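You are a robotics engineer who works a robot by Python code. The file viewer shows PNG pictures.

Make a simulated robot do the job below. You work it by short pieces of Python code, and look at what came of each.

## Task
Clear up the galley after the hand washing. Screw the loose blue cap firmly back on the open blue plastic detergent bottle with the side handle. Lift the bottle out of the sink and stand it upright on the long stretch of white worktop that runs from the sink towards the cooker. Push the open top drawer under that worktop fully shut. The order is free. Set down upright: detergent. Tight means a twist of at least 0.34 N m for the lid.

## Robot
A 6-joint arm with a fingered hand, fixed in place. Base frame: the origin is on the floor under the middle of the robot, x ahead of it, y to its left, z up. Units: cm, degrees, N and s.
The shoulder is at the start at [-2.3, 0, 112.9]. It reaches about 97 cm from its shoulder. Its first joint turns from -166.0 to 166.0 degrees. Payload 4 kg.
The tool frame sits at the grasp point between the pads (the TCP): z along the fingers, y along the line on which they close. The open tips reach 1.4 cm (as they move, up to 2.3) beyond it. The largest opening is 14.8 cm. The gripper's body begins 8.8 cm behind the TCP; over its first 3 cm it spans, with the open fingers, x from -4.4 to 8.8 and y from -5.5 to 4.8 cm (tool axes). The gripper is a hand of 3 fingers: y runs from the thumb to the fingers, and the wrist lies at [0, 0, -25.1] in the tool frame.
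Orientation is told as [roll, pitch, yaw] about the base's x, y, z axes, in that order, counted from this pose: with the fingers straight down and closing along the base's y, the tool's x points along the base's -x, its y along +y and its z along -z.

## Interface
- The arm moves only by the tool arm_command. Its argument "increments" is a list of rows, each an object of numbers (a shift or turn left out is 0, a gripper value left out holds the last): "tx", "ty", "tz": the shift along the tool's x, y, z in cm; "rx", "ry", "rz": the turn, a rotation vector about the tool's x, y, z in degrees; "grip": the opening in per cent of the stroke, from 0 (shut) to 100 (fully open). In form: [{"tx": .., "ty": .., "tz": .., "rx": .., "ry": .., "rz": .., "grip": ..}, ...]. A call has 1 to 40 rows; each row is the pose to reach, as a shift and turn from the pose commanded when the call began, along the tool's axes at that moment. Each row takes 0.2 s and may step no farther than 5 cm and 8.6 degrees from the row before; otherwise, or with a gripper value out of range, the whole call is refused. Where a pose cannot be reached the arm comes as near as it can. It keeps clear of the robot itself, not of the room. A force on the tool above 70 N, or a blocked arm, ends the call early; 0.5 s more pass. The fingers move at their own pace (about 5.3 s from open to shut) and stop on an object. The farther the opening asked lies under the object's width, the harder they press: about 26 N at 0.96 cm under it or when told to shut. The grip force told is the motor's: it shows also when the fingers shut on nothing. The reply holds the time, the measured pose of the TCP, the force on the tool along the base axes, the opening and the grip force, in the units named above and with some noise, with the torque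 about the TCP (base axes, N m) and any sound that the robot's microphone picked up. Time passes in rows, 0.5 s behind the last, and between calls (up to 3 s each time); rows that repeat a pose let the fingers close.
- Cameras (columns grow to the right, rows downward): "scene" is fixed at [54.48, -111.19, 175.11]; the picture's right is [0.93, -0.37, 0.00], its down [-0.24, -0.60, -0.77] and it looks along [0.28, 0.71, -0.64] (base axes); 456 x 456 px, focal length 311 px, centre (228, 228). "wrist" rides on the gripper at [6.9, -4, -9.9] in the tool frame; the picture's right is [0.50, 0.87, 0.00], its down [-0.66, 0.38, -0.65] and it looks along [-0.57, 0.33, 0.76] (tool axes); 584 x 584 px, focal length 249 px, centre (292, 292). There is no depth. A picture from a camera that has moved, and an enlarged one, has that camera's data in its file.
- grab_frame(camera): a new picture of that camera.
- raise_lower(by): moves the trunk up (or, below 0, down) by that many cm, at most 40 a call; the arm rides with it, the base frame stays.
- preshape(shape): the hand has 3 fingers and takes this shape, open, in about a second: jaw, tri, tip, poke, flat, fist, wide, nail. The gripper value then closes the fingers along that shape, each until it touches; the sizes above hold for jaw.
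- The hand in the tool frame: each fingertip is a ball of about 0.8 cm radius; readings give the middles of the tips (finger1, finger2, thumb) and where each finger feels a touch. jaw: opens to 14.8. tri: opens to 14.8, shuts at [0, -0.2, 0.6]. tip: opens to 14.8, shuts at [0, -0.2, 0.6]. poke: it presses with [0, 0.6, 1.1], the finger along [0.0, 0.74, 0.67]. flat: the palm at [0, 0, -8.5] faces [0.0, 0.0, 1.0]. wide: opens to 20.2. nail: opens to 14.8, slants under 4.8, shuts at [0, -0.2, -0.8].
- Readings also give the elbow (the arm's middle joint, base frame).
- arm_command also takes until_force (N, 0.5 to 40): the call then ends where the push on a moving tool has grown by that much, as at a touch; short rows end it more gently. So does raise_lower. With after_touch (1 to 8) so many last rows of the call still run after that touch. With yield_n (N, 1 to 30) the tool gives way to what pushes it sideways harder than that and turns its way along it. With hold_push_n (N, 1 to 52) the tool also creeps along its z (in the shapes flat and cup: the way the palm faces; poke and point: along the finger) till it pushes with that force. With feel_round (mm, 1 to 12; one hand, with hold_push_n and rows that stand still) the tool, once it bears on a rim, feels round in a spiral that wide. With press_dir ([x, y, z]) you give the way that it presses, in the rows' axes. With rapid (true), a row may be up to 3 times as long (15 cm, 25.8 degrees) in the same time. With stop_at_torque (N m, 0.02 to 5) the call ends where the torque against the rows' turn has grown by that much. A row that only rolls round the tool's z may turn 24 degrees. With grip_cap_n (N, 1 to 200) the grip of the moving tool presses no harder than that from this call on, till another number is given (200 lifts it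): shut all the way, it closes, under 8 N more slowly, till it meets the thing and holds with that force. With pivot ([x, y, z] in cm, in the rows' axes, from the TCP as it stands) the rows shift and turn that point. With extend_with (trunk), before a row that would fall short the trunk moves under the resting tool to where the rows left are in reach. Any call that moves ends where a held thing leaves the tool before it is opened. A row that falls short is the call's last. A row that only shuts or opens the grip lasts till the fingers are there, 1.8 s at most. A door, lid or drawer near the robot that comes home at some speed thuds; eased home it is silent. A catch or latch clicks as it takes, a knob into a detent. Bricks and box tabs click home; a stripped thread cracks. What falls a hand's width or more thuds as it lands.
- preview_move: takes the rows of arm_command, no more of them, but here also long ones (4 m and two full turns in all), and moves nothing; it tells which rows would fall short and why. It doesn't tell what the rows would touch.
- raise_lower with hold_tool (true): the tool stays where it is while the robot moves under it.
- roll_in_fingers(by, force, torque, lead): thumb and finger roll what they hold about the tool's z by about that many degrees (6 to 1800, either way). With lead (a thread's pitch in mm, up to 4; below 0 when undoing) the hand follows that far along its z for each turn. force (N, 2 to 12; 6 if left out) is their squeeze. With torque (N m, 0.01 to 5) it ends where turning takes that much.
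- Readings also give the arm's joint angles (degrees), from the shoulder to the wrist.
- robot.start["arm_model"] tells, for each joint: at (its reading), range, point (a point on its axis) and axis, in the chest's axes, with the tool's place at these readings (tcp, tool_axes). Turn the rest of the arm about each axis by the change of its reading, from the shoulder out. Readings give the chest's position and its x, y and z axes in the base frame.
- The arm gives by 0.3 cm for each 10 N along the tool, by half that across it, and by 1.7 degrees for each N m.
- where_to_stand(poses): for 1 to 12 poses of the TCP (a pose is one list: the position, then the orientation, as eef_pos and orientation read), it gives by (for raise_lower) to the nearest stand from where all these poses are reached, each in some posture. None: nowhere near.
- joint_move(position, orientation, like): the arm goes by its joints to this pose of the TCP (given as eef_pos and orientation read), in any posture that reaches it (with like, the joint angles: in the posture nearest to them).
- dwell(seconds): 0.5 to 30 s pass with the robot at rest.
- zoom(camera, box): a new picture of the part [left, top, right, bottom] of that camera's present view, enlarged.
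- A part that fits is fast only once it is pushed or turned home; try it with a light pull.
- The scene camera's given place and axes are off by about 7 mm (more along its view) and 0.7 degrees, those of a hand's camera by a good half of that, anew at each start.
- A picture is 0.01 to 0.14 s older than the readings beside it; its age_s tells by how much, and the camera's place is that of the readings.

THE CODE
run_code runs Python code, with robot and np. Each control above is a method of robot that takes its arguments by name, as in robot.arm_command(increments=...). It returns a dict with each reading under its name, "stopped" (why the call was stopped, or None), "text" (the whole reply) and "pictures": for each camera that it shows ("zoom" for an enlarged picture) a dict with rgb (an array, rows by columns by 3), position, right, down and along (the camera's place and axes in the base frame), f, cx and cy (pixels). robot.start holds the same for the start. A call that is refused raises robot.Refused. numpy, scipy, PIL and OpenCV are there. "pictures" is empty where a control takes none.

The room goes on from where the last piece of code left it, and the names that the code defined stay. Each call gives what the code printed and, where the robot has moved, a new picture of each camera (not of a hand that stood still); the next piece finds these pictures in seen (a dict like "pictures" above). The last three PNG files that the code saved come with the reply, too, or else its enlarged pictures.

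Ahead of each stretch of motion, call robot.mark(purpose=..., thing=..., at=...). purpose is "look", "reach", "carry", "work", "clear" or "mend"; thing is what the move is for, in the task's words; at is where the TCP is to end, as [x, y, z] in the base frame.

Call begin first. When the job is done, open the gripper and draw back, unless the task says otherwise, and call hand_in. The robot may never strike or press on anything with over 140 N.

Request:
begin()

```text
The code runs in /workdir/runs/start0.
time_s: 0.0
eef_pos: [40.35, 12.81, 124.46]
orientation: [0.0, -0.1, 0.1]
ft_force: [0.3, 0.1, 0.3]
wrist_torque: [0.01, -0.02, 0.0]
width: 14.8
grasp_force: 0.0
shape: jaw
fingertips: [[7.06, 4.13, 0.51], [-7.03, 4.06, 0.66], [0.03, -8.25, 0.61]]
joint angles: [-18.9, 2.1, 0.0, 86.6, -2.4, 84.3, -71.0]
elbow: [7.27, 1.76, 149.12]
trunk travel left (down, up): [-27.8, 3.9]
chest position: [-5.27, 0.08, 113.29]
chest axes: [[0.9916, -0.0002, -0.129], [0.0002, 1.0, 0.0], [0.129, 0.0, 0.9916]]
at 0 s; pictures: scene, wrist
```

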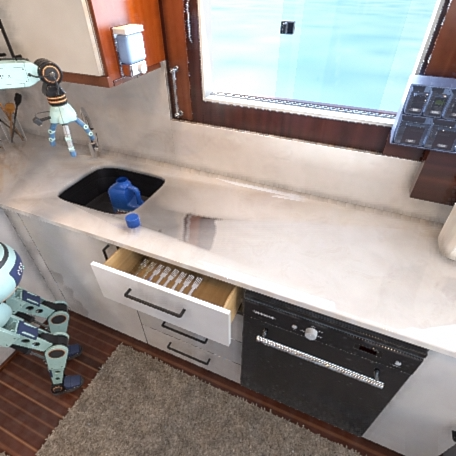

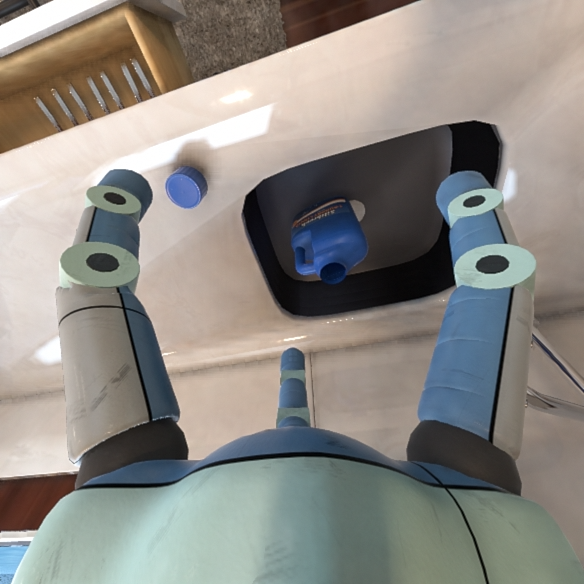

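```python
from PIL import Image
s=robot.start
print({k:v for k,v in s.items() if k not in('pictures','text')})
for k,p in s['pictures'].items():
    print(k,{a:b for a,b in p.items() if a!='rgb'})
z1=robot.zoom(camera='scene',box=[80,155,170,245])
z2=robot.zoom(camera='scene',box=[80,220,260,400])
z3=robot.zoom(camera='wrist',box=[270,175,390,295])
```

```text
{'stopped': None, 'time_s': 0.0, 'eef_pos': [40.35, 12.81, 124.46], 'orientation': [0.0, -0.1, 0.1], 'ft_force': [0.3, 0.1, 0.3], 'wrist_torque': [0.01, -0.02, 0.0], 'width': 14.8, 'grasp_force': 0.0, 'shape': 'jaw', 'fingertips': [[7.06, 4.13, 0.51], [-7.03, 4.06, 0.66], [0.03, -8.25, 0.61]], 'joint angles': [-18.9, 2.1, 0.0, 86.6, -2.4, 84.3, -71.0], 'elbow': [7.27, 1.76, 149.12], 'trunk travel left (down, up)': [-27.8, 3.9], 'chest position': [-5.27, 0.08, 113.29], 'chest axes': [[0.9916, -0.0002, -0.129], [0.0002, 1.0, 0.0], [0.129, 0.0, 0.9916]], 'arm_model': {'at': [-18.92, 2.08, 0.0, 86.61, -2.42, 84.27, -70.97], 'range': [[-164.0, 164.0], [-84.0, 118.0], [0.0, 0.0], [2.0, 147.0], [-164.0, 164.0], [-115.0, 115.0], [-172.0, 172.0]], 'point': [[3.0, 0.0, -16.75], [3.0, 0.0, 0.0], [3.39, 0.13, 11.22], [7.88, 1.67, 37.28], [18.25, 5.23, 41.33], [40.48, 12.85, 41.87], [41.39, 12.85, 34.93]], 'axis': [[0.0, 0.0, -1.0], [-0.3243, 0.946, 0.0], [0.0, 0.0, 0.0], [-0.3243, 0.946, 0.0], [0.9457, 0.3242, 0.0229], [-0.323, 0.9454, -0.0422], [0.1296, 0.0001, -0.9916]], 'slides': [False, False, False, False, False, False, False], 'tcp': [43.73, 12.85, 17.01], 'tool_axes': [[-0.9916, 0.0003, -0.1296], [0.0002, 1.0, 0.0001], [0.1296, 0.0001, -0.9916]]}}
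scene {'position': array([  54.48, -111.19,  175.11]), 'right': array([ 0.9298, -0.368 ,  0.    ]), 'down': array([-0.2364, -0.5974, -0.7663]), 'along': array([ 0.282 ,  0.7125, -0.6425]), 'f': 311.1, 'cx': 228.0, 'cy': 228.0, 'age_s': 0.058}
wrist {'position': array([ 33.41,   8.94, 134.35]), 'right': array([-0.4998,  0.8662,  0.0014]), 'down': array([0.6553, 0.3771, 0.6545]), 'along': array([ 0.5664,  0.328 , -0.7561]), 'f': 249.4, 'cx': 292.0, 'cy': 292.0, 'age_s': 0.037}
at 0 s; pictures: 002_zoom.png, 003_zoom.png, 004_zoom.png
```

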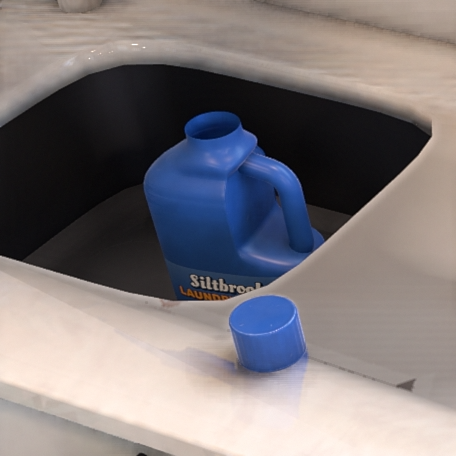

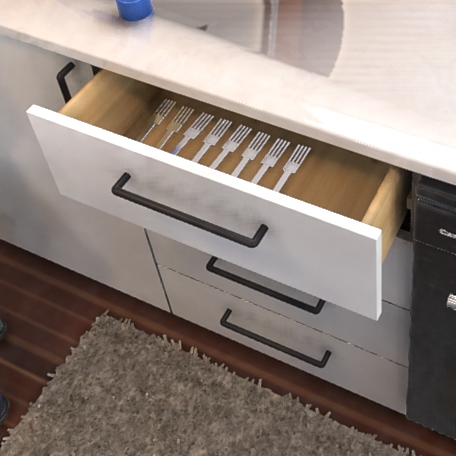

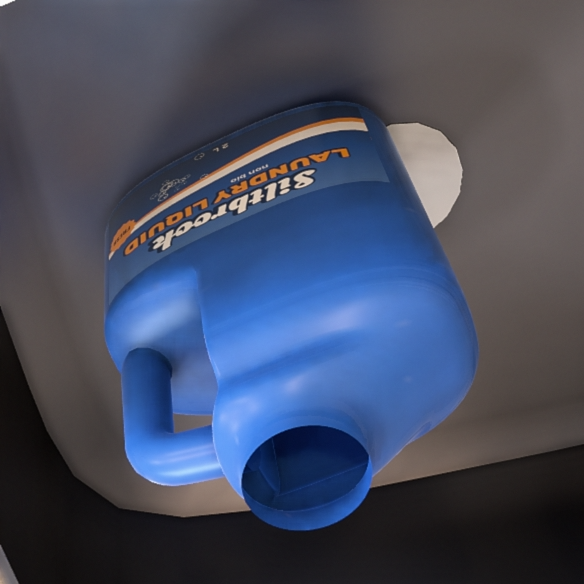

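```python
from scipy.spatial.transform import Rotation as Rot
import cv2
def ray(p,u,v):
    d=p['along']+p['right']*(u-p['cx'])/p['f']+p['down']*(v-p['cy'])/p['f']
    return np.array(p['position'],float),d/np.linalg.norm(d)
def tri(*obs):
    A=np.zeros((3,3));b=np.zeros(3)
    rs=[ray(*o) for o in obs]
    for o,d in rs:
        M=np.eye(3)-np.outer(d,d);A+=M;b+=M@o
    x=np.linalg.solve(A,b)
    return x,[round(float(np.linalg.norm(np.cross(x-o,d))),2) for o,d in rs]
def onz(p,u,v,z):
    o,d=ray(p,u,v);return o+d*(z-o[2])/d[2]
def proj(p,X):
    X=np.array(X,float)-p['position']
    z=X@p['along']
    return np.stack([p['cx']+p['f']*(X@p['right'])/z,p['cy']+p['f']*(X@p['down'])/z],-1)
np.set_printoptions(precision=2,suppress=True)
S0=s['pictures']['scene'];W0=s['pictures']['wrist']
Z1=z1['pictures']['zoom'];Z2=z2['pictures']['zoom'];Z3=z3['pictures']['zoom']
print({a:b for a,b in Z1.items() if a!='rgb'})
Z4=robot.zoom(camera='wrist',box=[137,137,237,237])['pictures']['zoom']
Z5=robot.zoom(camera='scene',box=[90,160,166,236])['pictures']['zoom']
Z6=robot.zoom(camera='scene',box=[0,40,200,240])['pictures']['zoom']
print(tri((Z1,213,125),(Z3,307,478)))
```

```text
{'position': array([  54.48, -111.19,  175.11]), 'right': array([ 0.93, -0.37,  0.  ]), 'down': array([-0.24, -0.6 , -0.77]), 'along': array([ 0.28,  0.71, -0.64]), 'f': 1576.3, 'cx': 749.9, 'cy': 369.9, 'age_s': 0.058}
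(array([54.67, 30.5 , 95.3 ]), [0.16, 0.16])
at 0 s; pictures: 005_zoom.png, 006_zoom.png, 007_zoom.png
```

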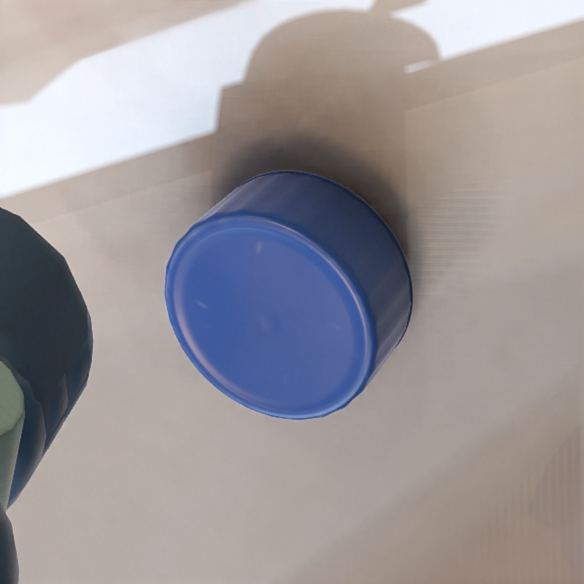

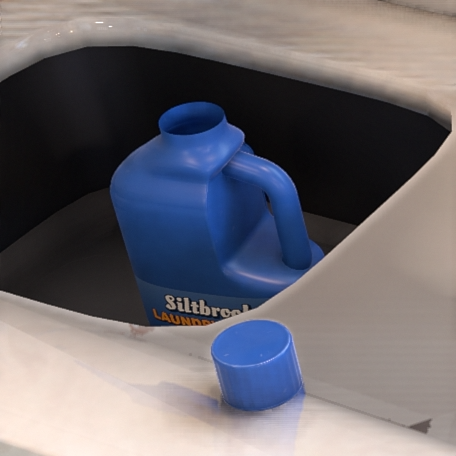

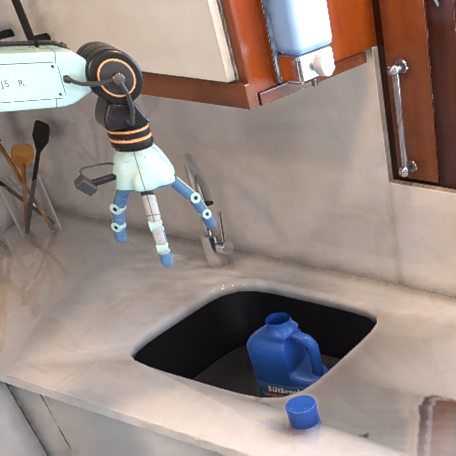

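```python
print('neck',tri((Z5,192,118),(Z3,307,478)))
c,e=tri((Z5,251,342),(Z4,268,318));print('cap top',c,e)
for nm,p,pts,z in [('capW',Z4,[(165,290),(373,350),(245,213),(300,418),(190,232),(345,402)],c[2]),('capS',Z5,[(211,350),(292,334),(255,319),(248,365)],c[2]),('neckW',Z3,[(242,482),(373,472),(307,425),(307,531)],95.3),('neckS',Z5,[(159,123),(225,113),(192,101),(192,135)],95.3)]:
    P=np.array([onz(p,*q,z) for q in pts])[:,:2]
    A=np.c_[2*P,np.ones(len(P))];sol=np.linalg.lstsq(A,(P**2).sum(1),rcond=None)[0]
    print(nm,sol[:2],2*np.sqrt(sol[2]+sol[:2]@sol[:2]))
for z in [89,90,91,92,93]:
    print(z,'cap bottom front S',onz(Z5,265,409,z),np.linalg.norm(onz(Z5,265,409,z)[:2]-c[:2]),'W',np.linalg.norm(onz(Z4,370,203,z)[:2]-c[:2]))
Image.fromarray(S0['rgb']).resize((1368,1368),Image.LANCZOS).save('s0.png')
Image.fromarray(W0['rgb']).resize((1168,1168),Image.LANCZOS).save('w0.png')
```

```text
neck (array([54.66, 30.49, 95.31]), [0.16, 0.16])
cap top [54.59  0.88 93.52] [0.32, 0.32]
capW [54.27  0.89] 5.489519892997301
capS [54.92  1.17] 5.497263869781713
neckW [54.57 30.45] 5.254103856755154
neckS [54.79 30.75] 5.354831547840206
89 cap bottom front S [54.67 -0.94 89.  ] 1.8226035879965736 W 2.9231016485000993
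90 cap bottom front S [54.67 -2.22 90.  ] 3.1021397894024774 W 3.356405649182295
91 cap bottom front S [54.67 -3.5  91.  ] 4.382169777017343 W 3.7902262755176275
92 cap bottom front S [54.67 -4.78 92.  ] 5.662358685548653 W 4.224404367570435
93 cap bottom front S [54.66 -6.06 93.  ] 6.942618602559607 W 4.65883998493559
at 0 s; pictures: s0.png, w0.png
```

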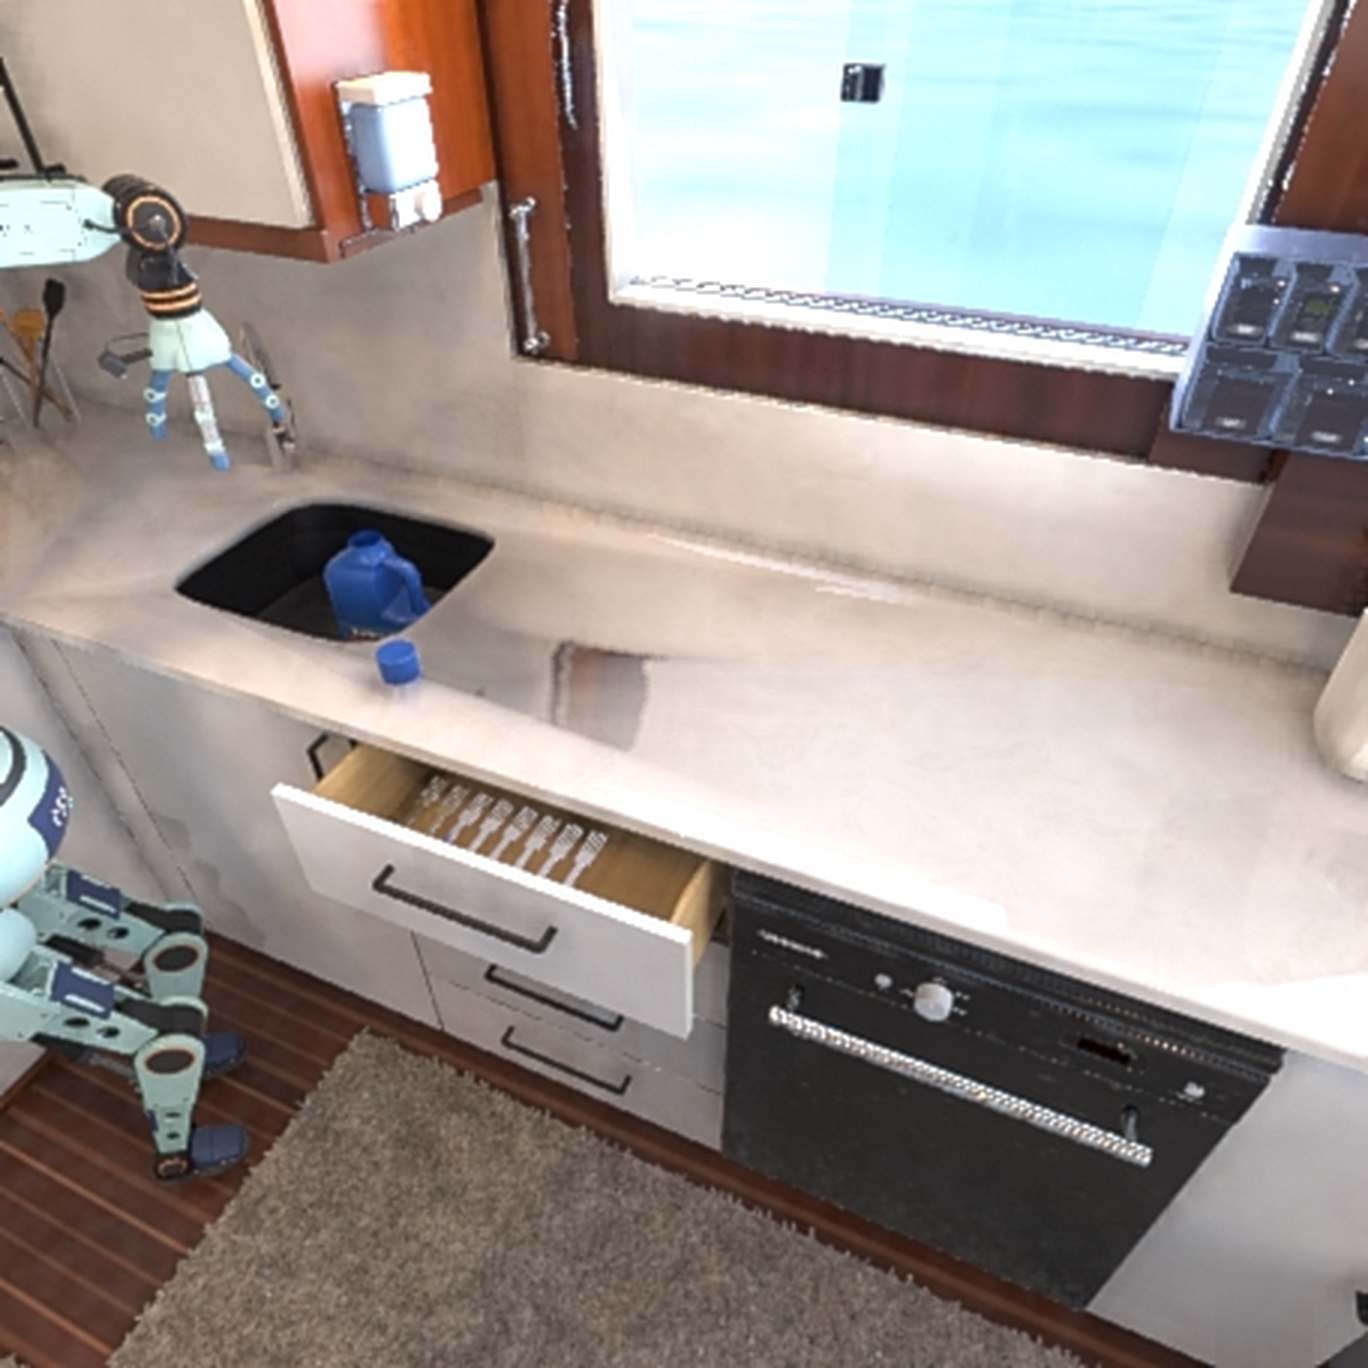

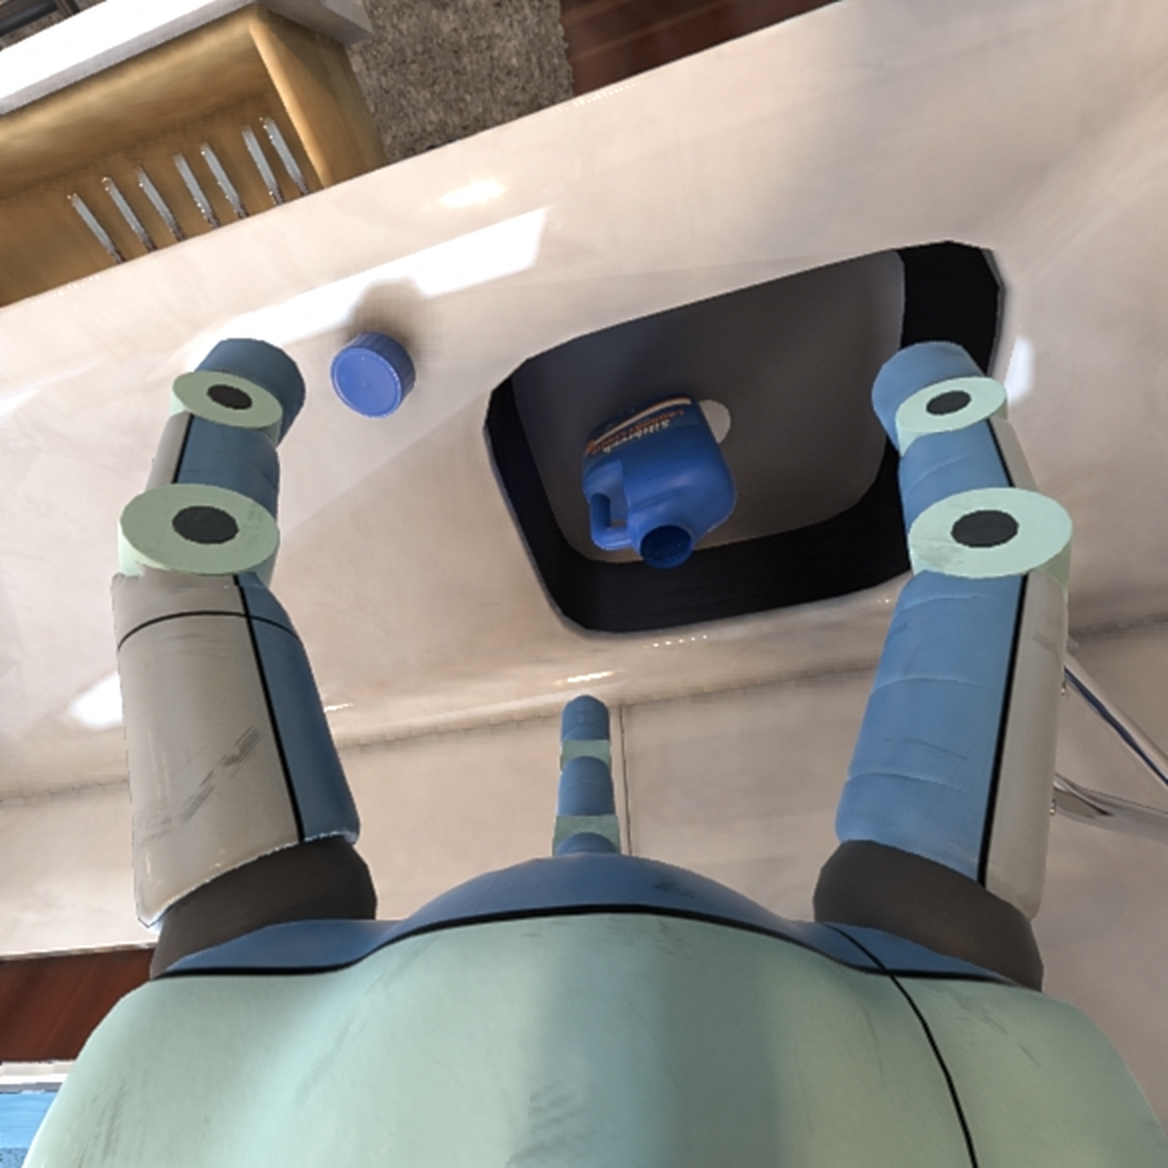

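```python
zt=89.7
print('front edge S',[onz(S0,u/3,v/3,zt) for u,v in [(0,612),(370,728),(735,850),(1368,1045)]])
print('front edge W',[onz(W0,u/2,v/2,zt) for u,v in [(0,308),(385,167),(575,97),(835,0)]])
print('back edge S',[onz(S0,u/3,v/3,zt) for u,v in [(400,472),(850,570),(1300,675)]])
print('back edge W',[onz(W0,u/2,v/2,zt) for u,v in [(0,800),(400,738),(820,675)]])
print('sink S',[onz(S0,u/3,v/3,zt) for u,v in [(176,588),(310,503),(495,540),(375,642)]])
print('sink W',[onz(W0,u/2,v/2,zt) for u,v in [(975,245),(500,380),(575,628),(900,580)]])
print('drawer top-left corner',tri((Z2,27,110),(W0,360/2,0/2)))
print('cupboard corner',[onz(S0,330/3,262/3,z) for z in (130,135,140,145)],[onz(S0,497/3,180/3,z) for z in (130,135,140,145)])
print('tap base',onz(S0,283/3,465/3,zt))
Z7=robot.zoom(camera='wrist',box=[0,0,220,220])['pictures']['zoom']
Z8=robot.zoom(camera='scene',box=[80,230,170,320])['pictures']['zoom']
Z9=robot.zoom(camera='scene',box=[170,265,260,355])['pictures']['zoom']
```

```text
front edge S [array([-1.33, 39.36, 89.7 ]), array([49.2 , -9.48, 89.7 ]), array([ 86.37, -46.91,  89.7 ]), array([133.8 , -91.93,  89.7 ])]
front edge W [array([ 64.87, -26.74,  89.7 ]), array([40.87, -2.46, 89.7 ]), array([31.35,  7.15, 89.7 ]), array([20.14, 18.4 , 89.7 ])]
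back edge S [array([64.1 , 63.88, 89.7 ]), array([128.59,   0.85,  89.7 ]), array([175.24, -47.26,  89.7 ])]
back edge W [array([168.53, -40.28,  89.7 ]), array([110.15,  19.  ,  89.7 ]), array([64.96, 65.57, 89.7 ])]
sink S [array([24.21, 36.43, 89.7 ]), array([46.74, 57.56, 89.7 ]), array([75.69, 32.04, 89.7 ]), array([52.34,  9.79, 89.7 ])]
sink W [array([23.33, 36.88, 89.7 ]), array([50.09, 10.16, 89.7 ]), array([73.89, 31.04, 89.7 ]), array([47.77, 60.24, 89.7 ])]
drawer top-left corner (array([34.44, -8.28, 82.03]), [0.23, 0.23])
cupboard corner [array([ 60.  ,  59.83, 130.  ]), array([ 59.39,  40.87, 135.  ]), array([ 58.78,  21.92, 140.  ]), array([ 58.16,   2.96, 145.  ])] [array([ 98.54, 107.54, 130.  ]), array([ 93.66,  83.3 , 135.  ]), array([ 88.77,  59.05, 140.  ]), array([ 83.89,  34.81, 145.  ])]
tap base [43.03 75.4  89.7 ]
at 0 s; pictures: 008_zoom.png, 009_zoom.png, 010_zoom.png
```

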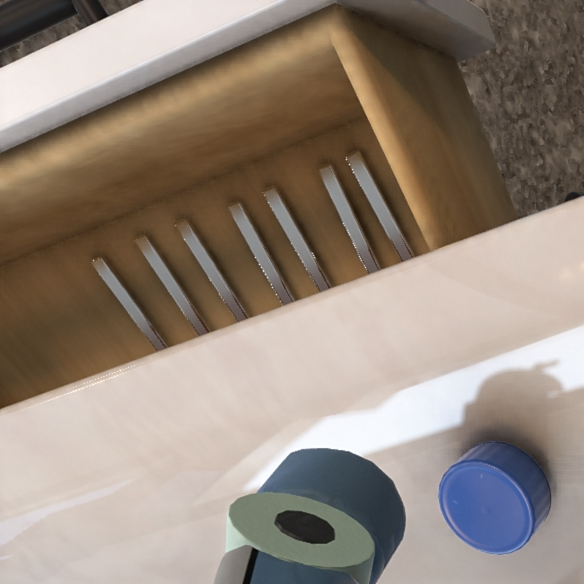

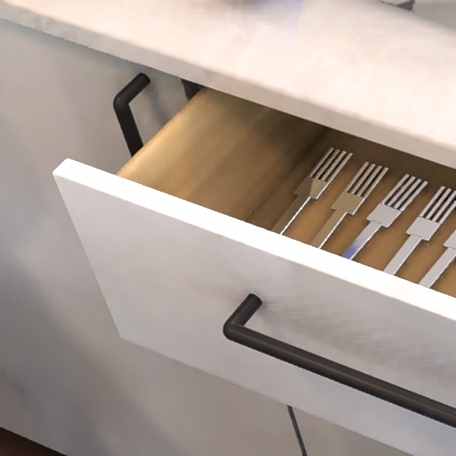

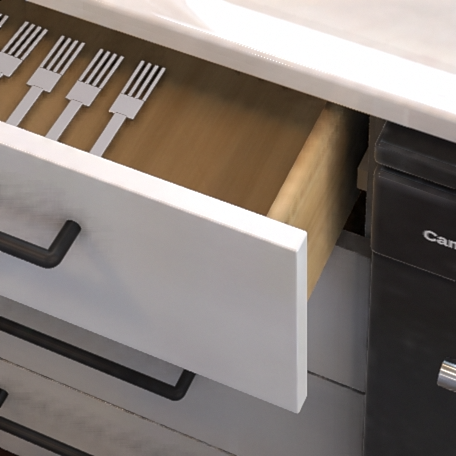

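```python
ZA=robot.zoom(camera='scene',box=[85,10,185,110])['pictures']['zoom']
ZB=robot.zoom(camera='scene',box=[0,0,130,130])['pictures']['zoom']
ZC=robot.zoom(camera='wrist',box=[230,100,510,380])['pictures']['zoom']
```

```text
at 0 s; pictures: 011_zoom.png, 012_zoom.png, 013_zoom.png
```

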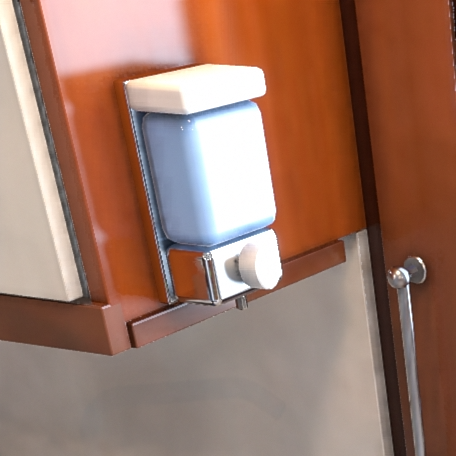

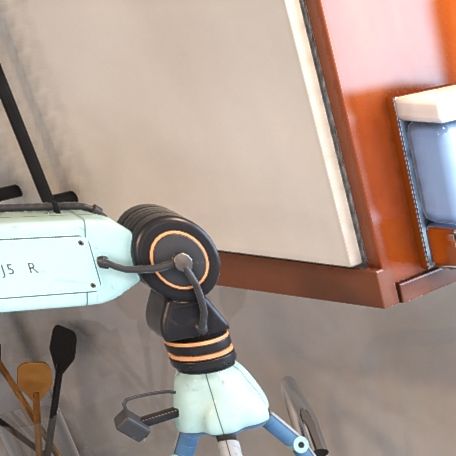

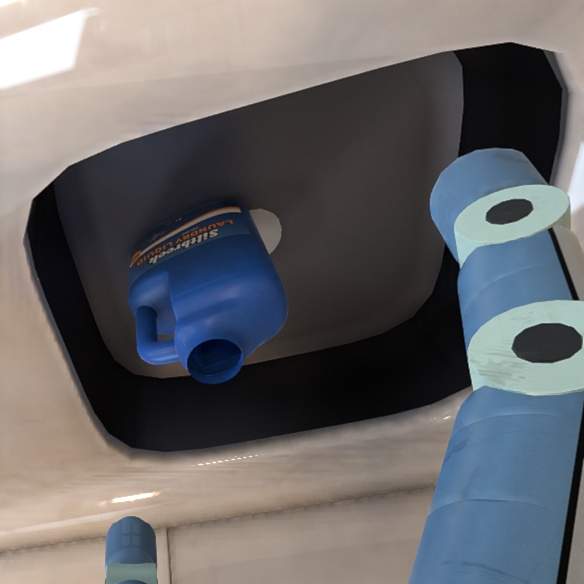

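```python
U=np.array([1,-1,0])/2**.5;N=np.array([1,1,0])/2**.5;Zh=np.array([0,0,1.])
def un(X): X=np.array(X,float);return np.array([X@U,X@N,X[2]])
def xyz(u,n,z): return u*U+n*N+z*Zh
def onp(p,u,v,nv,c):
    o,d=ray(p,u,v);return o+d*(c-o@nv)/(d@nv)
for nw in (89,91.2,93):
    b=un(onp(ZA,366,231,N,nw));print('back corner',b)
    print(' front bottom',un(onp(ZA,112,355,U,b[0])),'trim back bottom',un(onp(ZA,345,261,U,b[0])),'disp mount',un(onp(ZA,170,305,U,b[0])),un(onp(ZA,123,82,U,b[0])))
print('seam W on wall',un(onp(W0,310,353,N,91.2)),un(onp(W0,315,425,N,91.2)))
print('window frame corner S',un(onp(S0,515/3,355/3,N,91.2)),'W frame',un(onp(W0,0,478,N,91.2)),un(onp(W0,75,473,N,91.2)))
# bottle features
print('S of Siltbrook',[un(tri((Z5,172,302),(Z3,303,182))[0])],tri((Z5,172,302),(Z3,303,182))[1])
print('L of LAUNDRY',un(tri((Z5,157,315),(Z3,343,155))[0]),tri((Z5,157,315),(Z3,343,155))[1])
print('handle foot',un(tri((Z5,298,263),(Z3,147,358))[0]),tri((Z5,298,263),(Z3,147,358))[1])
print('neck',un([54.66,30.49,95.3]),'cap',un(c))
for z in (68,70,72,74):
    print(z,'base',[un(onz(Z3,u,v,z))[:2] for u,v in [(350,102),(300,105),(200,140),(130,183)]],'drain',un(onz(Z3,405,175,z))[:2],'floor back',un(onz(ZC,300,355,z))[:2],'floor right',un(onz(ZC,85,290,z))[:2],'floor left',un(onz(ZC,463,110,z))[:2])
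```

```text
back corner [ 31.09  89.   143.49]
 front bottom [ 31.09  51.42 141.83] trim back bottom [ 31.09  84.85 141.7 ] disp mount [ 31.09  59.26 143.69] [ 31.09  59.05 159.21]
back corner [ 29.62  91.2  142.95]
 front bottom [ 29.62  52.98 141.26] trim back bottom [ 29.62  86.98 141.13] disp mount [ 29.62  60.95 143.15] [ 29.62  60.74 158.93]
back corner [ 28.42  93.   142.51]
 front bottom [ 28.42  54.26 140.8 ] trim back bottom [ 28.42  88.72 140.66] disp mount [ 28.42  62.33 142.71] [ 28.42  62.12 158.71]
seam W on wall [28.15 91.2  90.35] [ 28.11  91.2  110.51]
window frame corner S [ 29.43  91.2  116.84] W frame [118.71  91.2  115.44] [ 92.61  91.2  115.89]
S of Siltbrook [array([14.5 , 55.28, 79.26])] [0.14, 0.14]
L of LAUNDRY [12.31 55.35 77.19] [0.1, 0.1]
handle foot [23.62 61.3  81.83] [0.31, 0.31]
neck [17.09 60.21 95.3 ] cap [37.98 39.23 93.52]
68 base [array([10.69, 56.49]), array([13.33, 55.94]), array([18.99, 56.42]), array([23.34, 57.8 ])] drain [ 8.23 61.38] floor back [ 3.79 83.29] floor right [32.8  63.69] floor left [-15.9   53.09]
70 base [array([10.89, 55.69]), array([13.45, 55.16]), array([18.93, 55.62]), array([23.16, 56.96])] drain [ 8.5  60.43] floor back [ 4.19 81.69] floor right [32.33 62.67] floor left [-14.9   52.39]
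72 base [array([11.09, 54.89]), array([13.57, 54.38]), array([18.88, 54.82]), array([22.97, 56.12])] drain [ 8.78 59.48] floor back [ 4.6  80.08] floor right [31.86 61.66] floor left [-13.9  51.7]
74 base [array([11.29, 54.09]), array([13.69, 53.59]), array([18.83, 54.02]), array([22.79, 55.28])] drain [ 9.05 58.54] floor back [ 5.01 78.47] floor right [31.39 60.64] floor left [-12.9  51. ]
at 0 s; pictures: none, as the robot has not moved
```

```python
D0=np.diag([-1.,1,-1])
def Rof(o): return Rot.from_euler('xyz',o,degrees=True).as_matrix()@D0
def Oof(R): return Rot.from_matrix(R@D0).as_euler('xyz',degrees=True)
cmd={'p':np.array(s['eef_pos']),'R':Rof(s['orientation'])}
log=[s]
def show(r):
    print({k:v for k,v in r.items() if k not in('pictures','text','chest axes','arm_model')})
def rows_from(poses,grips=None):
    out=[]
    for i,(p,R) in enumerate(poses):
        t=cmd['R'].T@(p-cmd['p']);rv=Rot.from_matrix(cmd['R'].T@R).as_rotvec(degrees=True)
        d=dict(zip(['tx','ty','tz','rx','ry','rz'],map(float,[*t,*rv])))
        if grips is not None: d['grip']=float(grips[i] if np.ndim(grips) else grips)
        out.append(d)
    return out
from scipy.interpolate import PchipInterpolator
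def path(wps,step=4.0,ang=7.5,ease=True):
    P=np.array([cmd['p']]+[np.array(w[0],float) for w in wps]);Rs=[cmd['R']]+[w[1] for w in wps]
    V=np.array([Rot.from_matrix(R@Rs[0].T).as_rotvec(degrees=True) for R in Rs])
    L=np.r_[0,np.cumsum([max(np.linalg.norm(P[i+1]-P[i])/step,np.linalg.norm(V[i+1]-V[i])/ang,1e-3) for i in range(len(P)-1)])]
    f=PchipInterpolator(L,np.c_[P,V]);tt=np.linspace(0,L[-1],600);Q=f(tt)
    dl=np.maximum(np.linalg.norm(np.diff(Q[:,:3],axis=0),axis=1)/step,np.linalg.norm(np.diff(Q[:,3:],axis=0),axis=1)/ang)
    S=np.r_[0,np.cumsum(dl)]
    n=int(np.ceil(S[-1]))+(2 if ease else 0)
    w=np.ones(n)
    if ease and n>=4: w[0]=w[-1]=0.35;w[1]=w[-2]=0.7
    ss=np.cumsum(w)/w.sum()*S[-1]
    q=f(np.interp(ss,S,tt))
    return [(a[:3],Rot.from_rotvec(a[3:],degrees=True).as_matrix()@Rs[0]) for a in q]
def sync(r): cmd['p']=np.array(r['eef_pos']);cmd['R']=Rof(r['orientation'])
def go(poses,grips=None,**kw):
    r=robot.arm_command(increments=rows_from(poses,grips),**kw);log.append(r)
    if r['stopped'] is None and 'hold_push_n' not in kw and 'yield_n' not in kw: cmd['p'],cmd['R']=np.array(poses[-1][0]),poses[-1][1]
    else: sync(r)
    print(r['text']);return r
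for P in ([54.4,.9,92.6,0,0,65],[54.7,30.5,97,0,0,100],[*xyz(46,42,114),0,0,0],[*xyz(48,44,114),0,0,0],[*xyz(50,47,114),0,0,0],[*xyz(52,52,114),0,0,0],[*xyz(46,42,117),0,0,0]):
    print(np.array(P),robot.where_to_stand(poses=[list(map(float,P))])['text'])
pp=path([([54.4,0.9,102],Rof([0,0,65]))])
print(len(pp),robot.preview_move(increments=rows_from(pp))['text'])
```

```text
[54.4  0.9 92.6  0.   0.  65. ] by: 0.0
[ 54.7  30.5  97.    0.    0.  100. ] by: 0.0
[ 62.23  -2.83 114.     0.     0.     0.  ] by: None
[ 65.05  -2.83 114.     0.     0.     0.  ] by: None
[ 68.59  -2.12 114.     0.     0.     0.  ] by: None
[ 73.54   0.   114.     0.     0.     0.  ] by: None
[ 62.23  -2.83 117.     0.     0.     0.  ] by: None
11 every row is in reach
fingertips at the last pose, as now bent (base frame): [[47.5, -3.8, 101.4], [53.5, 9.1, 101.4], [61.7, -2.6, 101.4]]
at 0 s; pictures: scene, wrist
```

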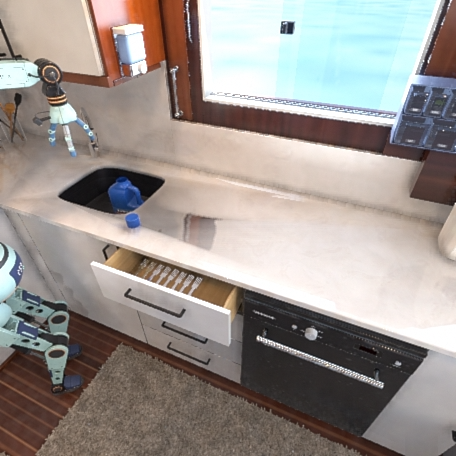

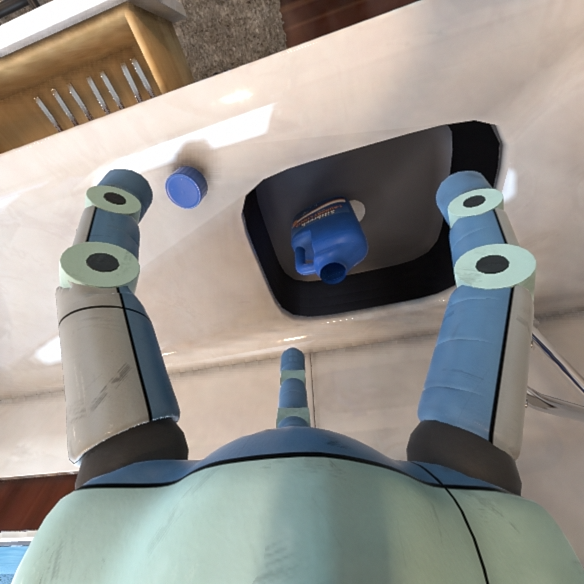

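```python
from scipy.optimize import least_squares
AM=s['arm_model'];q0=np.array(AM['at']);PT=np.array(AM['point']);AX=np.array(AM['axis']);RG=np.array(AM['range'])
def fk(q,r=None):
    r=r or log[-1]
    C=np.array(r['chest axes']).T;c0=np.array(r['chest position'])
    R=np.eye(3);t=np.zeros(3);pts=[]
    for i in range(7):
        pts.append(C@(R@PT[i]+t)+c0)
        if i==2: continue
        Ri=Rot.from_rotvec(AX[i]/np.linalg.norm(AX[i])*np.radians(q[i]-q0[i])).as_matrix()
        t=t+R@(PT[i]-Ri@PT[i]);R=R@Ri
    return C@(R@np.array(AM['tcp'])+t)+c0,C@R@np.array(AM['tool_axes']),np.array(pts)
p,R,pts=fk(s['joint angles']);print(p,Oof(R),'\n',pts)
TA=np.array(AM['tool_axes']);C=np.array(s['chest axes'])
print(C@TA, C.T@TA, C@TA.T, C.T@TA.T,C@np.array(AM['tcp'])+s['chest position'],sep='\n')
```

```text
[ 40.29  12.91 124.51] [ 0.01 14.9  -0.02] 
 [[ -4.46   0.08  96.29]
 [ -2.3    0.08 112.9 ]
 [ -0.46   0.21 123.98]
 [  7.37   1.75 149.24]
 [ 18.17   5.31 151.91]
 [ 40.29  12.91 149.58]
 [ 40.29  12.91 142.58]]
[[-1.  0. -0.]
 [ 0.  1.  0.]
 [ 0.  0. -1.]]
[[-0.97  0.   -0.26]
 [ 0.    1.    0.  ]
 [ 0.26  0.   -0.97]]
[[-0.97 -0.    0.26]
 [ 0.    1.    0.  ]
 [-0.26  0.   -0.97]]
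[[-1.  0.  0.]
 [ 0.  1.  0.]
 [-0.  0. -1.]]
[ 35.9   12.94 135.8 ]
at 0 s; pictures: none, as the robot has not moved
```

```python
def fk(q,r=None):
    r=r or log[-1]
    C=np.array(r['chest axes']).T;c0=np.array(r['chest position'])
    R=np.eye(3);t=np.zeros(3);pts=[]
    for i in range(7):
        pts.append(C@(R@PT[i]+t)+c0)
        if i==2: continue
        Ri=Rot.from_rotvec(AX[i]/np.linalg.norm(AX[i])*np.radians(q[i]-q0[i])).as_matrix()
        t=t+R@(PT[i]-Ri@PT[i]);R=R@Ri
    return C@(R@np.array(AM['tcp'])+t)+c0,C@R@np.array(AM['tool_axes']).T,np.array(pts)
IDX=[0,1,3,4,5,6]
def ik(p,R,qi=None,r=None):
    qi=np.array(qi if qi is not None else log[-1]['joint angles'],float)
    def f(x):
        q=qi.copy();q[IDX]=x;pp,RR,_=fk(q,r)
        return np.r_[pp-p,Rot.from_matrix(RR@R.T).as_rotvec()*60]
    lo=RG[IDX,0].copy();hi=RG[IDX,1].copy();lo[-1]=-720;hi[-1]=720
    so=least_squares(f,np.clip(qi[IDX],lo+.01,hi-.01),bounds=(lo,hi));q=qi.copy();q[IDX]=so.x
    return q,np.linalg.norm(so.fun)
for z in (111,113,114,116,118):
    print(z,[(x,round(ik(np.array([x,-3,z]),Rof([0,0,0]))[0][3],1),round(ik(np.array([x,-3,z]),Rof([0,0,0]))[1],1)) for x in (56,58,60,62,64,66)])
for z in (112,114,116):
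  for x in (58,60,61,62,63):
    print(z,x,robot.where_to_stand(poses=[[x,-3,z,0,0,0]])['text'],end='; ')
  print()
print(robot.preview_move(increments=rows_from([(xyz(46,42,114),Rof([0,0,0]))]))['text'])
```

```text
111 [(56, np.float64(71.8), np.float64(0.0)), (58, np.float64(65.6), np.float64(0.0)), (60, np.float64(58.6), np.float64(0.0)), (62, np.float64(50.3), np.float64(0.0)), (64, np.float64(39.8), np.float64(0.0)), (66, np.float64(21.0), np.float64(0.0))]
113 [(56, np.float64(69.3), np.float64(0.0)), (58, np.float64(62.9), np.float64(0.0)), (60, np.float64(55.6), np.float64(0.0)), (62, np.float64(46.8), np.float64(0.0)), (64, np.float64(34.8), np.float64(0.0)), (66, np.float64(12.1), np.float64(0.4))]
114 [(56, np.float64(68.0), np.float64(0.0)), (58, np.float64(61.4), np.float64(0.0)), (60, np.float64(53.9), np.float64(0.0)), (62, np.float64(44.7), np.float64(0.0)), (64, np.float64(31.7), np.float64(0.0)), (66, np.float64(12.1), np.float64(0.7))]
116 [(56, np.float64(65.0), np.float64(0.0)), (58, np.float64(58.2), np.float64(0.0)), (60, np.float64(50.2), np.float64(0.0)), (62, np.float64(40.0), np.float64(0.0)), (64, np.float64(22.6), np.float64(0.0)), (66, np.float64(12.1), np.float64(1.4))]
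118 [(56, np.float64(61.8), np.float64(0.0)), (58, np.float64(54.5), np.float64(0.0)), (60, np.float64(45.8), np.float64(0.0)), (62, np.float64(33.9), np.float64(0.0)), (64, np.float64(12.1), np.float64(0.5)), (66, np.float64(12.1), np.float64(2.2))]
112 58 by: 0.0; 112 60 by: 0.0; 112 61 by: 0.0; 112 62 by: None; 112 63 by: None; 
114 58 by: 0.0; 114 60 by: 0.0; 114 61 by: 0.0; 114 62 by: None; 114 63 by: None; 
116 58 by: 0.0; 116 60 by: 0.0; 116 61 by: None; 116 62 by: None; 116 63 by: None; 
every row is in reach
fingertips at the last pose, as now bent (base frame): [[55.0, 1.3, 113.4], [69.2, 1.2, 113.4], [62.1, -11.0, 113.4]]
at 0 s; pictures: scene, wrist
```

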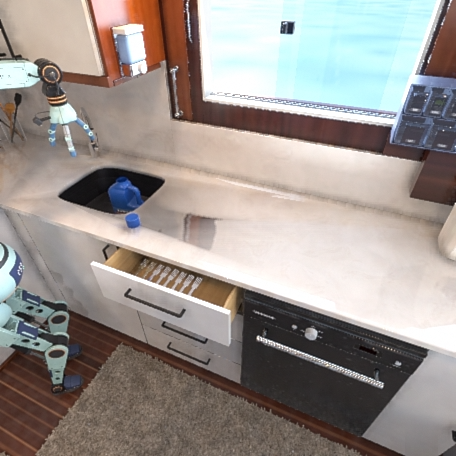

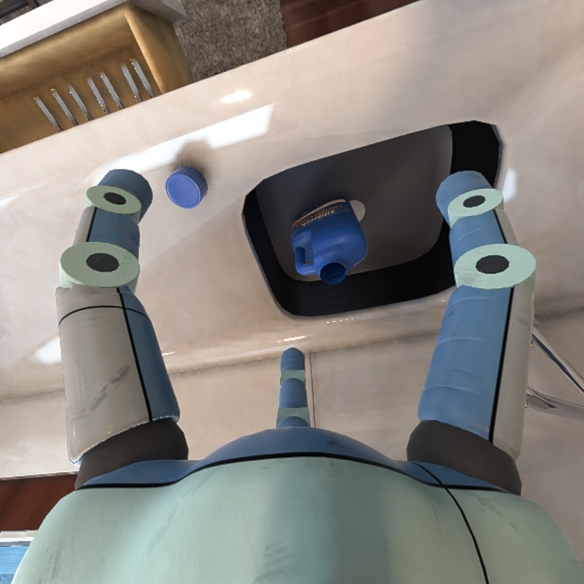

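```python
robot.mark(purpose='reach',thing='loose blue cap',at=[54.4,0.9,92.7])
pp=path([([54.4,0.9,99.5],Rof([0,0,65]))])
r=go(pp,np.linspace(96,62,len(pp)))
W1=r['pictures']['wrist'];r1=r
q=proj(W1,c);print(q,proj(W1,[54.66,30.49,95.3]))
def zbox(p,X,h,cam='wrist'):
    q=proj(p,X);n=p['rgb'].shape[0];l=int(np.clip(q[0]-h,0,n-2*h));t=int(np.clip(q[1]-h,0,n-2*h))
    return robot.zoom(camera=cam,box=[l,t,l+2*h,t+2*h])['pictures']['zoom']
Zc1=zbox(W1,c,75)
Zs1=zbox(S0,c+[0,0,5],38,'scene')
```

```text
time_s: 2.7
eef_pos: [54.28, 0.9, 99.57]
orientation: [-0.1, 0.1, 64.7]
ft_force: [1.1, -0.4, 0.1]
wrist_torque: [0.01, -0.01, 0.05]
width: 9.16
grasp_force: 0.1
shape: jaw
fingertips: [[4.58, 2.66, 0.63], [-4.61, 2.67, 0.52], [-0.01, -5.29, 0.65]]
joint angles: [-1.1, 29.7, 0.0, 86.2, -0.4, 56.7, -153.5]
elbow: [23.2, 0.43, 140.47]
joints allow a turn about the tool's z of: [320.0, -10.0]
trunk travel left (down, up): [-27.8, 3.9]
chest position: [-5.27, 0.08, 113.29]
chest axes: [[0.9916, 0.0, -0.129], [0.0, 1.0, 0.0], [0.129, 0.0, 0.9916]]
Traceback (most recent call last):
  File "code10", line 5, in <module>
    W1=r['pictures']['wrist'];r1=r
       ~~~~~~~~~~~~~^^^^^^^^^
KeyError: 'wrist'
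at 3 s; pictures: scene, wrist
```

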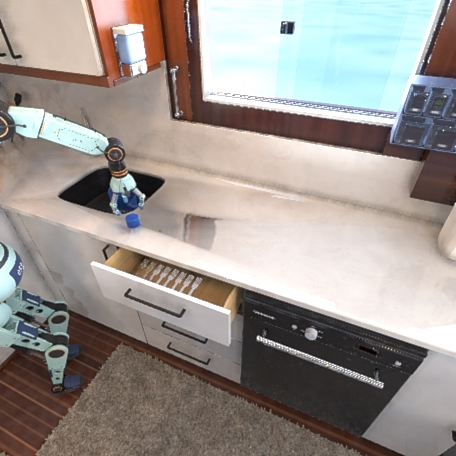

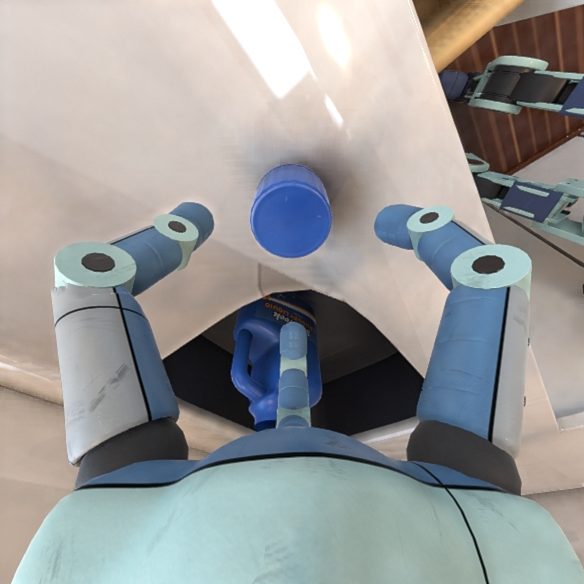

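```python
W1=seen['wrist'];r1=r
def zbox(p,X,h,cam='wrist'):
    q=proj(p,X);n=p['rgb'].shape[0];l=int(np.clip(q[0]-h,0,n-2*h));t=int(np.clip(q[1]-h,0,n-2*h))
    rr=robot.zoom(camera=cam,box=[l,t,l+2*h,t+2*h]);z=rr['pictures']['zoom'];z['r']={k:v for k,v in rr.items() if k!='pictures'};return z
Zc1=zbox(W1,c,65)
Zs1=zbox(S0,c+[0,0,5],38,'scene')
print(Zc1['r'],{a:b for a,b in Zc1.items() if a not in('rgb','r')},{a:b for a,b in W1.items() if a not in('rgb','r')})
```

```text
{'stopped': None, 'text': '4.49 times; it has an f, cx and cy of its own', '4.49 times; it has an f, cx and cy of its own': ''} {'position': array([ 54.93,  -6.97, 109.48]), 'right': array([-1.  , -0.08,  0.  ]), 'down': array([-0.06,  0.76,  0.65]), 'along': array([-0.05,  0.65, -0.76]), 'f': 1120.3, 'cx': 314.5, 'cy': 579.5, 'age_s': 0.04} {'position': array([ 54.93,  -6.97, 109.48]), 'right': array([-1.  , -0.08,  0.  ]), 'down': array([-0.06,  0.76,  0.65]), 'along': array([-0.05,  0.65, -0.76]), 'f': 249.4, 'cx': 292.0, 'cy': 292.0, 'age_s': 0.04}
at 3 s; pictures: 042_zoom.png, 043_zoom.png
```

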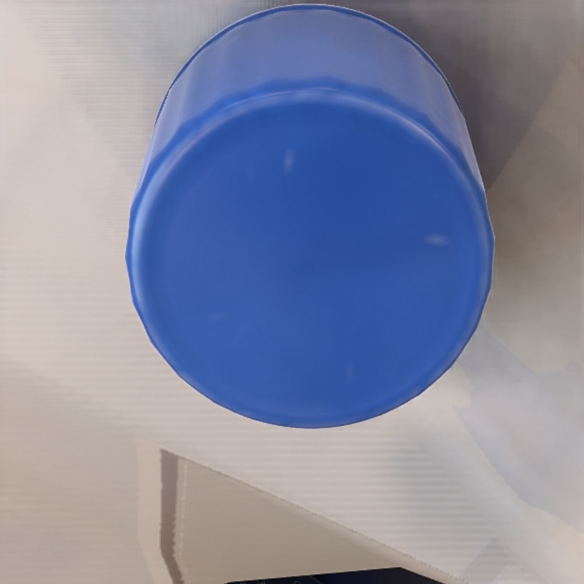

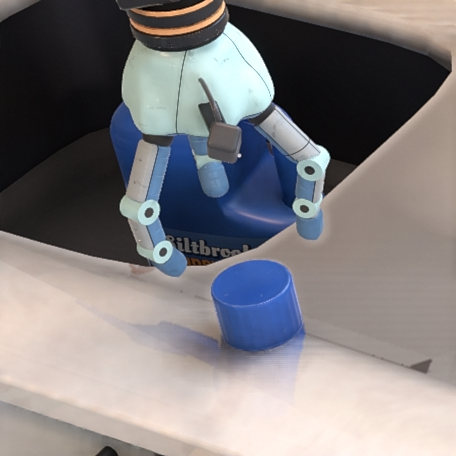

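```python
for a,b in [((201,304),(289,160)),((259,246),(437,240)),((333,325),(350,372)),((286,380),(217,317))]:
    print(tri((Z4,*a),(Zc1,*b)))
def circ(p,pts,z):
    P=np.array([onz(p,*q,z) for q in pts])[:,:2]
    A=np.c_[2*P,np.ones(len(P))];sol=np.linalg.lstsq(A,(P**2).sum(1),rcond=None)[0]
    return np.r_[sol[:2],2*np.sqrt(sol[2]+sol[:2]@sol[:2])]
for z in (92.5,93,93.5,94):
    print(z,circ(Zc1,[(126,258),(494,250),(310,428),(176,373),(445,372)],z),circ(Z4,[(165,290),(300,418),(200,364),(245,405),(345,405)],z))
for z in (89,89.5,90):
    print(z,circ(Zc1,[(305,3),(170,85),(447,80),(230,22),(385,22)],z),circ(Z4,[(290,170),(370,203),(412,290),(400,245),(330,178)],z))
def tips(r): return np.array(r['eef_pos'])+np.array(r['fingertips'])@Rof(r['orientation']).T
print(tips(r1),proj(Zs1,tips(r1)),proj(W1,tips(r1)))
print(proj(Z6,tips(s)),proj(W0,tips(s)))
```

```text
(array([54.85, -0.97, 93.25]), [0.08, 0.08])
(array([52.53,  0.04, 93.27]), [0.07, 0.07])
(array([53.6 ,  2.36, 93.32]), [0.05, 0.05])
(array([55.82,  1.6 , 93.22]), [0.07, 0.07])
92.5 [54.33  1.03  5.92] [54.7   0.75  5.74]
93 [54.35  0.79  5.74] [54.45  0.85  5.67]
93.5 [54.36  0.56  5.57] [54.19  0.94  5.6 ]
94 [54.38  0.32  5.39] [53.94  1.04  5.53]
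89 [54.36  0.79  5.85] [54.44  0.83  5.56]
89.5 [54.37  0.6   5.71] [54.21  0.92  5.5 ]
90 [54.39  0.41  5.57] [53.97  1.01  5.43]
[[49.92 -2.11 98.94]
 [53.84  6.21 99.04]
 [59.07 -1.35 98.93]] [[167.15 262.8 ]
 [210.18 183.16]
 [302.78 227.08]] [[392.09 229.48]
 [291.95 340.96]
 [191.75 229.36]]
[[118.56 234.67]
 [207.9  222.43]
 [164.9  259.74]] [[458.75 199.01]
 [290.46 362.83]
 [118.08 196.65]]
at 3 s; pictures: none, as the robot has not moved
```

```python
robot.mark(purpose='reach',thing='loose blue cap',at=[54.4,0.8,91.8])
pp=path([([54.4,0.8,91.8],Rof([0,0,65]))],step=2.5)
g=list(np.linspace(60,50,len(pp)))
r=go(pp+[pp[-1]]*3,g+[20,20,20]);r2=r
```

```text
time_s: 5.7
eef_pos: [54.25, 0.93, 91.99]
orientation: [0.0, 0.2, 64.8]
ft_force: [-0.6, -0.2, -0.2]
mean force: [-0.21, 0.16, 0.14]
wrist_torque: [0.04, 0.01, -0.02]
width: 5.03
grasp_force: 26.0
shape: jaw
fingertips: [[2.86, 1.62, 0.63], [-2.8, 1.66, 0.57], [-0.04, -3.2, 0.66]]
touch: [[2.58, 1.48, 0.59], [-2.36, 1.58, 0.56], [0.0, -2.75, 0.64]]
joint angles: [-1.0, 36.1, 0.0, 88.8, -0.4, 47.7, -153.6]
elbow: [26.17, 0.39, 137.44]
joints allow a turn about the tool's z of: [320.0, -10.0]
trunk travel left (down, up): [-27.8, 3.9]
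chest position: [-5.27, 0.08, 113.29]
chest axes: [[0.9916, 0.0, -0.129], [0.0, 1.0, 0.0], [0.129, 0.0, 0.9916]]
at 6 s; pictures: scene, wrist
```

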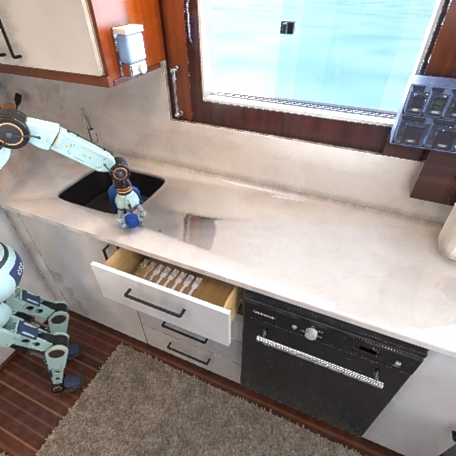

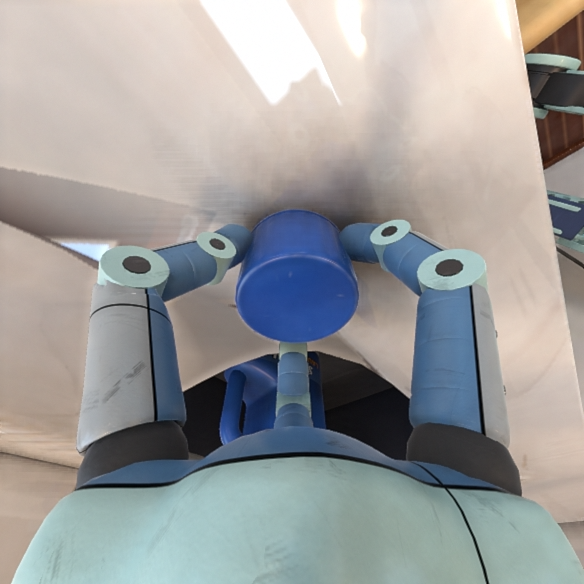

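```python
W2=seen['wrist']
Zc2=zbox(W2,[54.3,0.9,92.6],80)
Zs2=zbox(S0,c+[0,0,0],38,'scene')
```

```text
at 6 s; pictures: 046_zoom.png, 047_zoom.png
```

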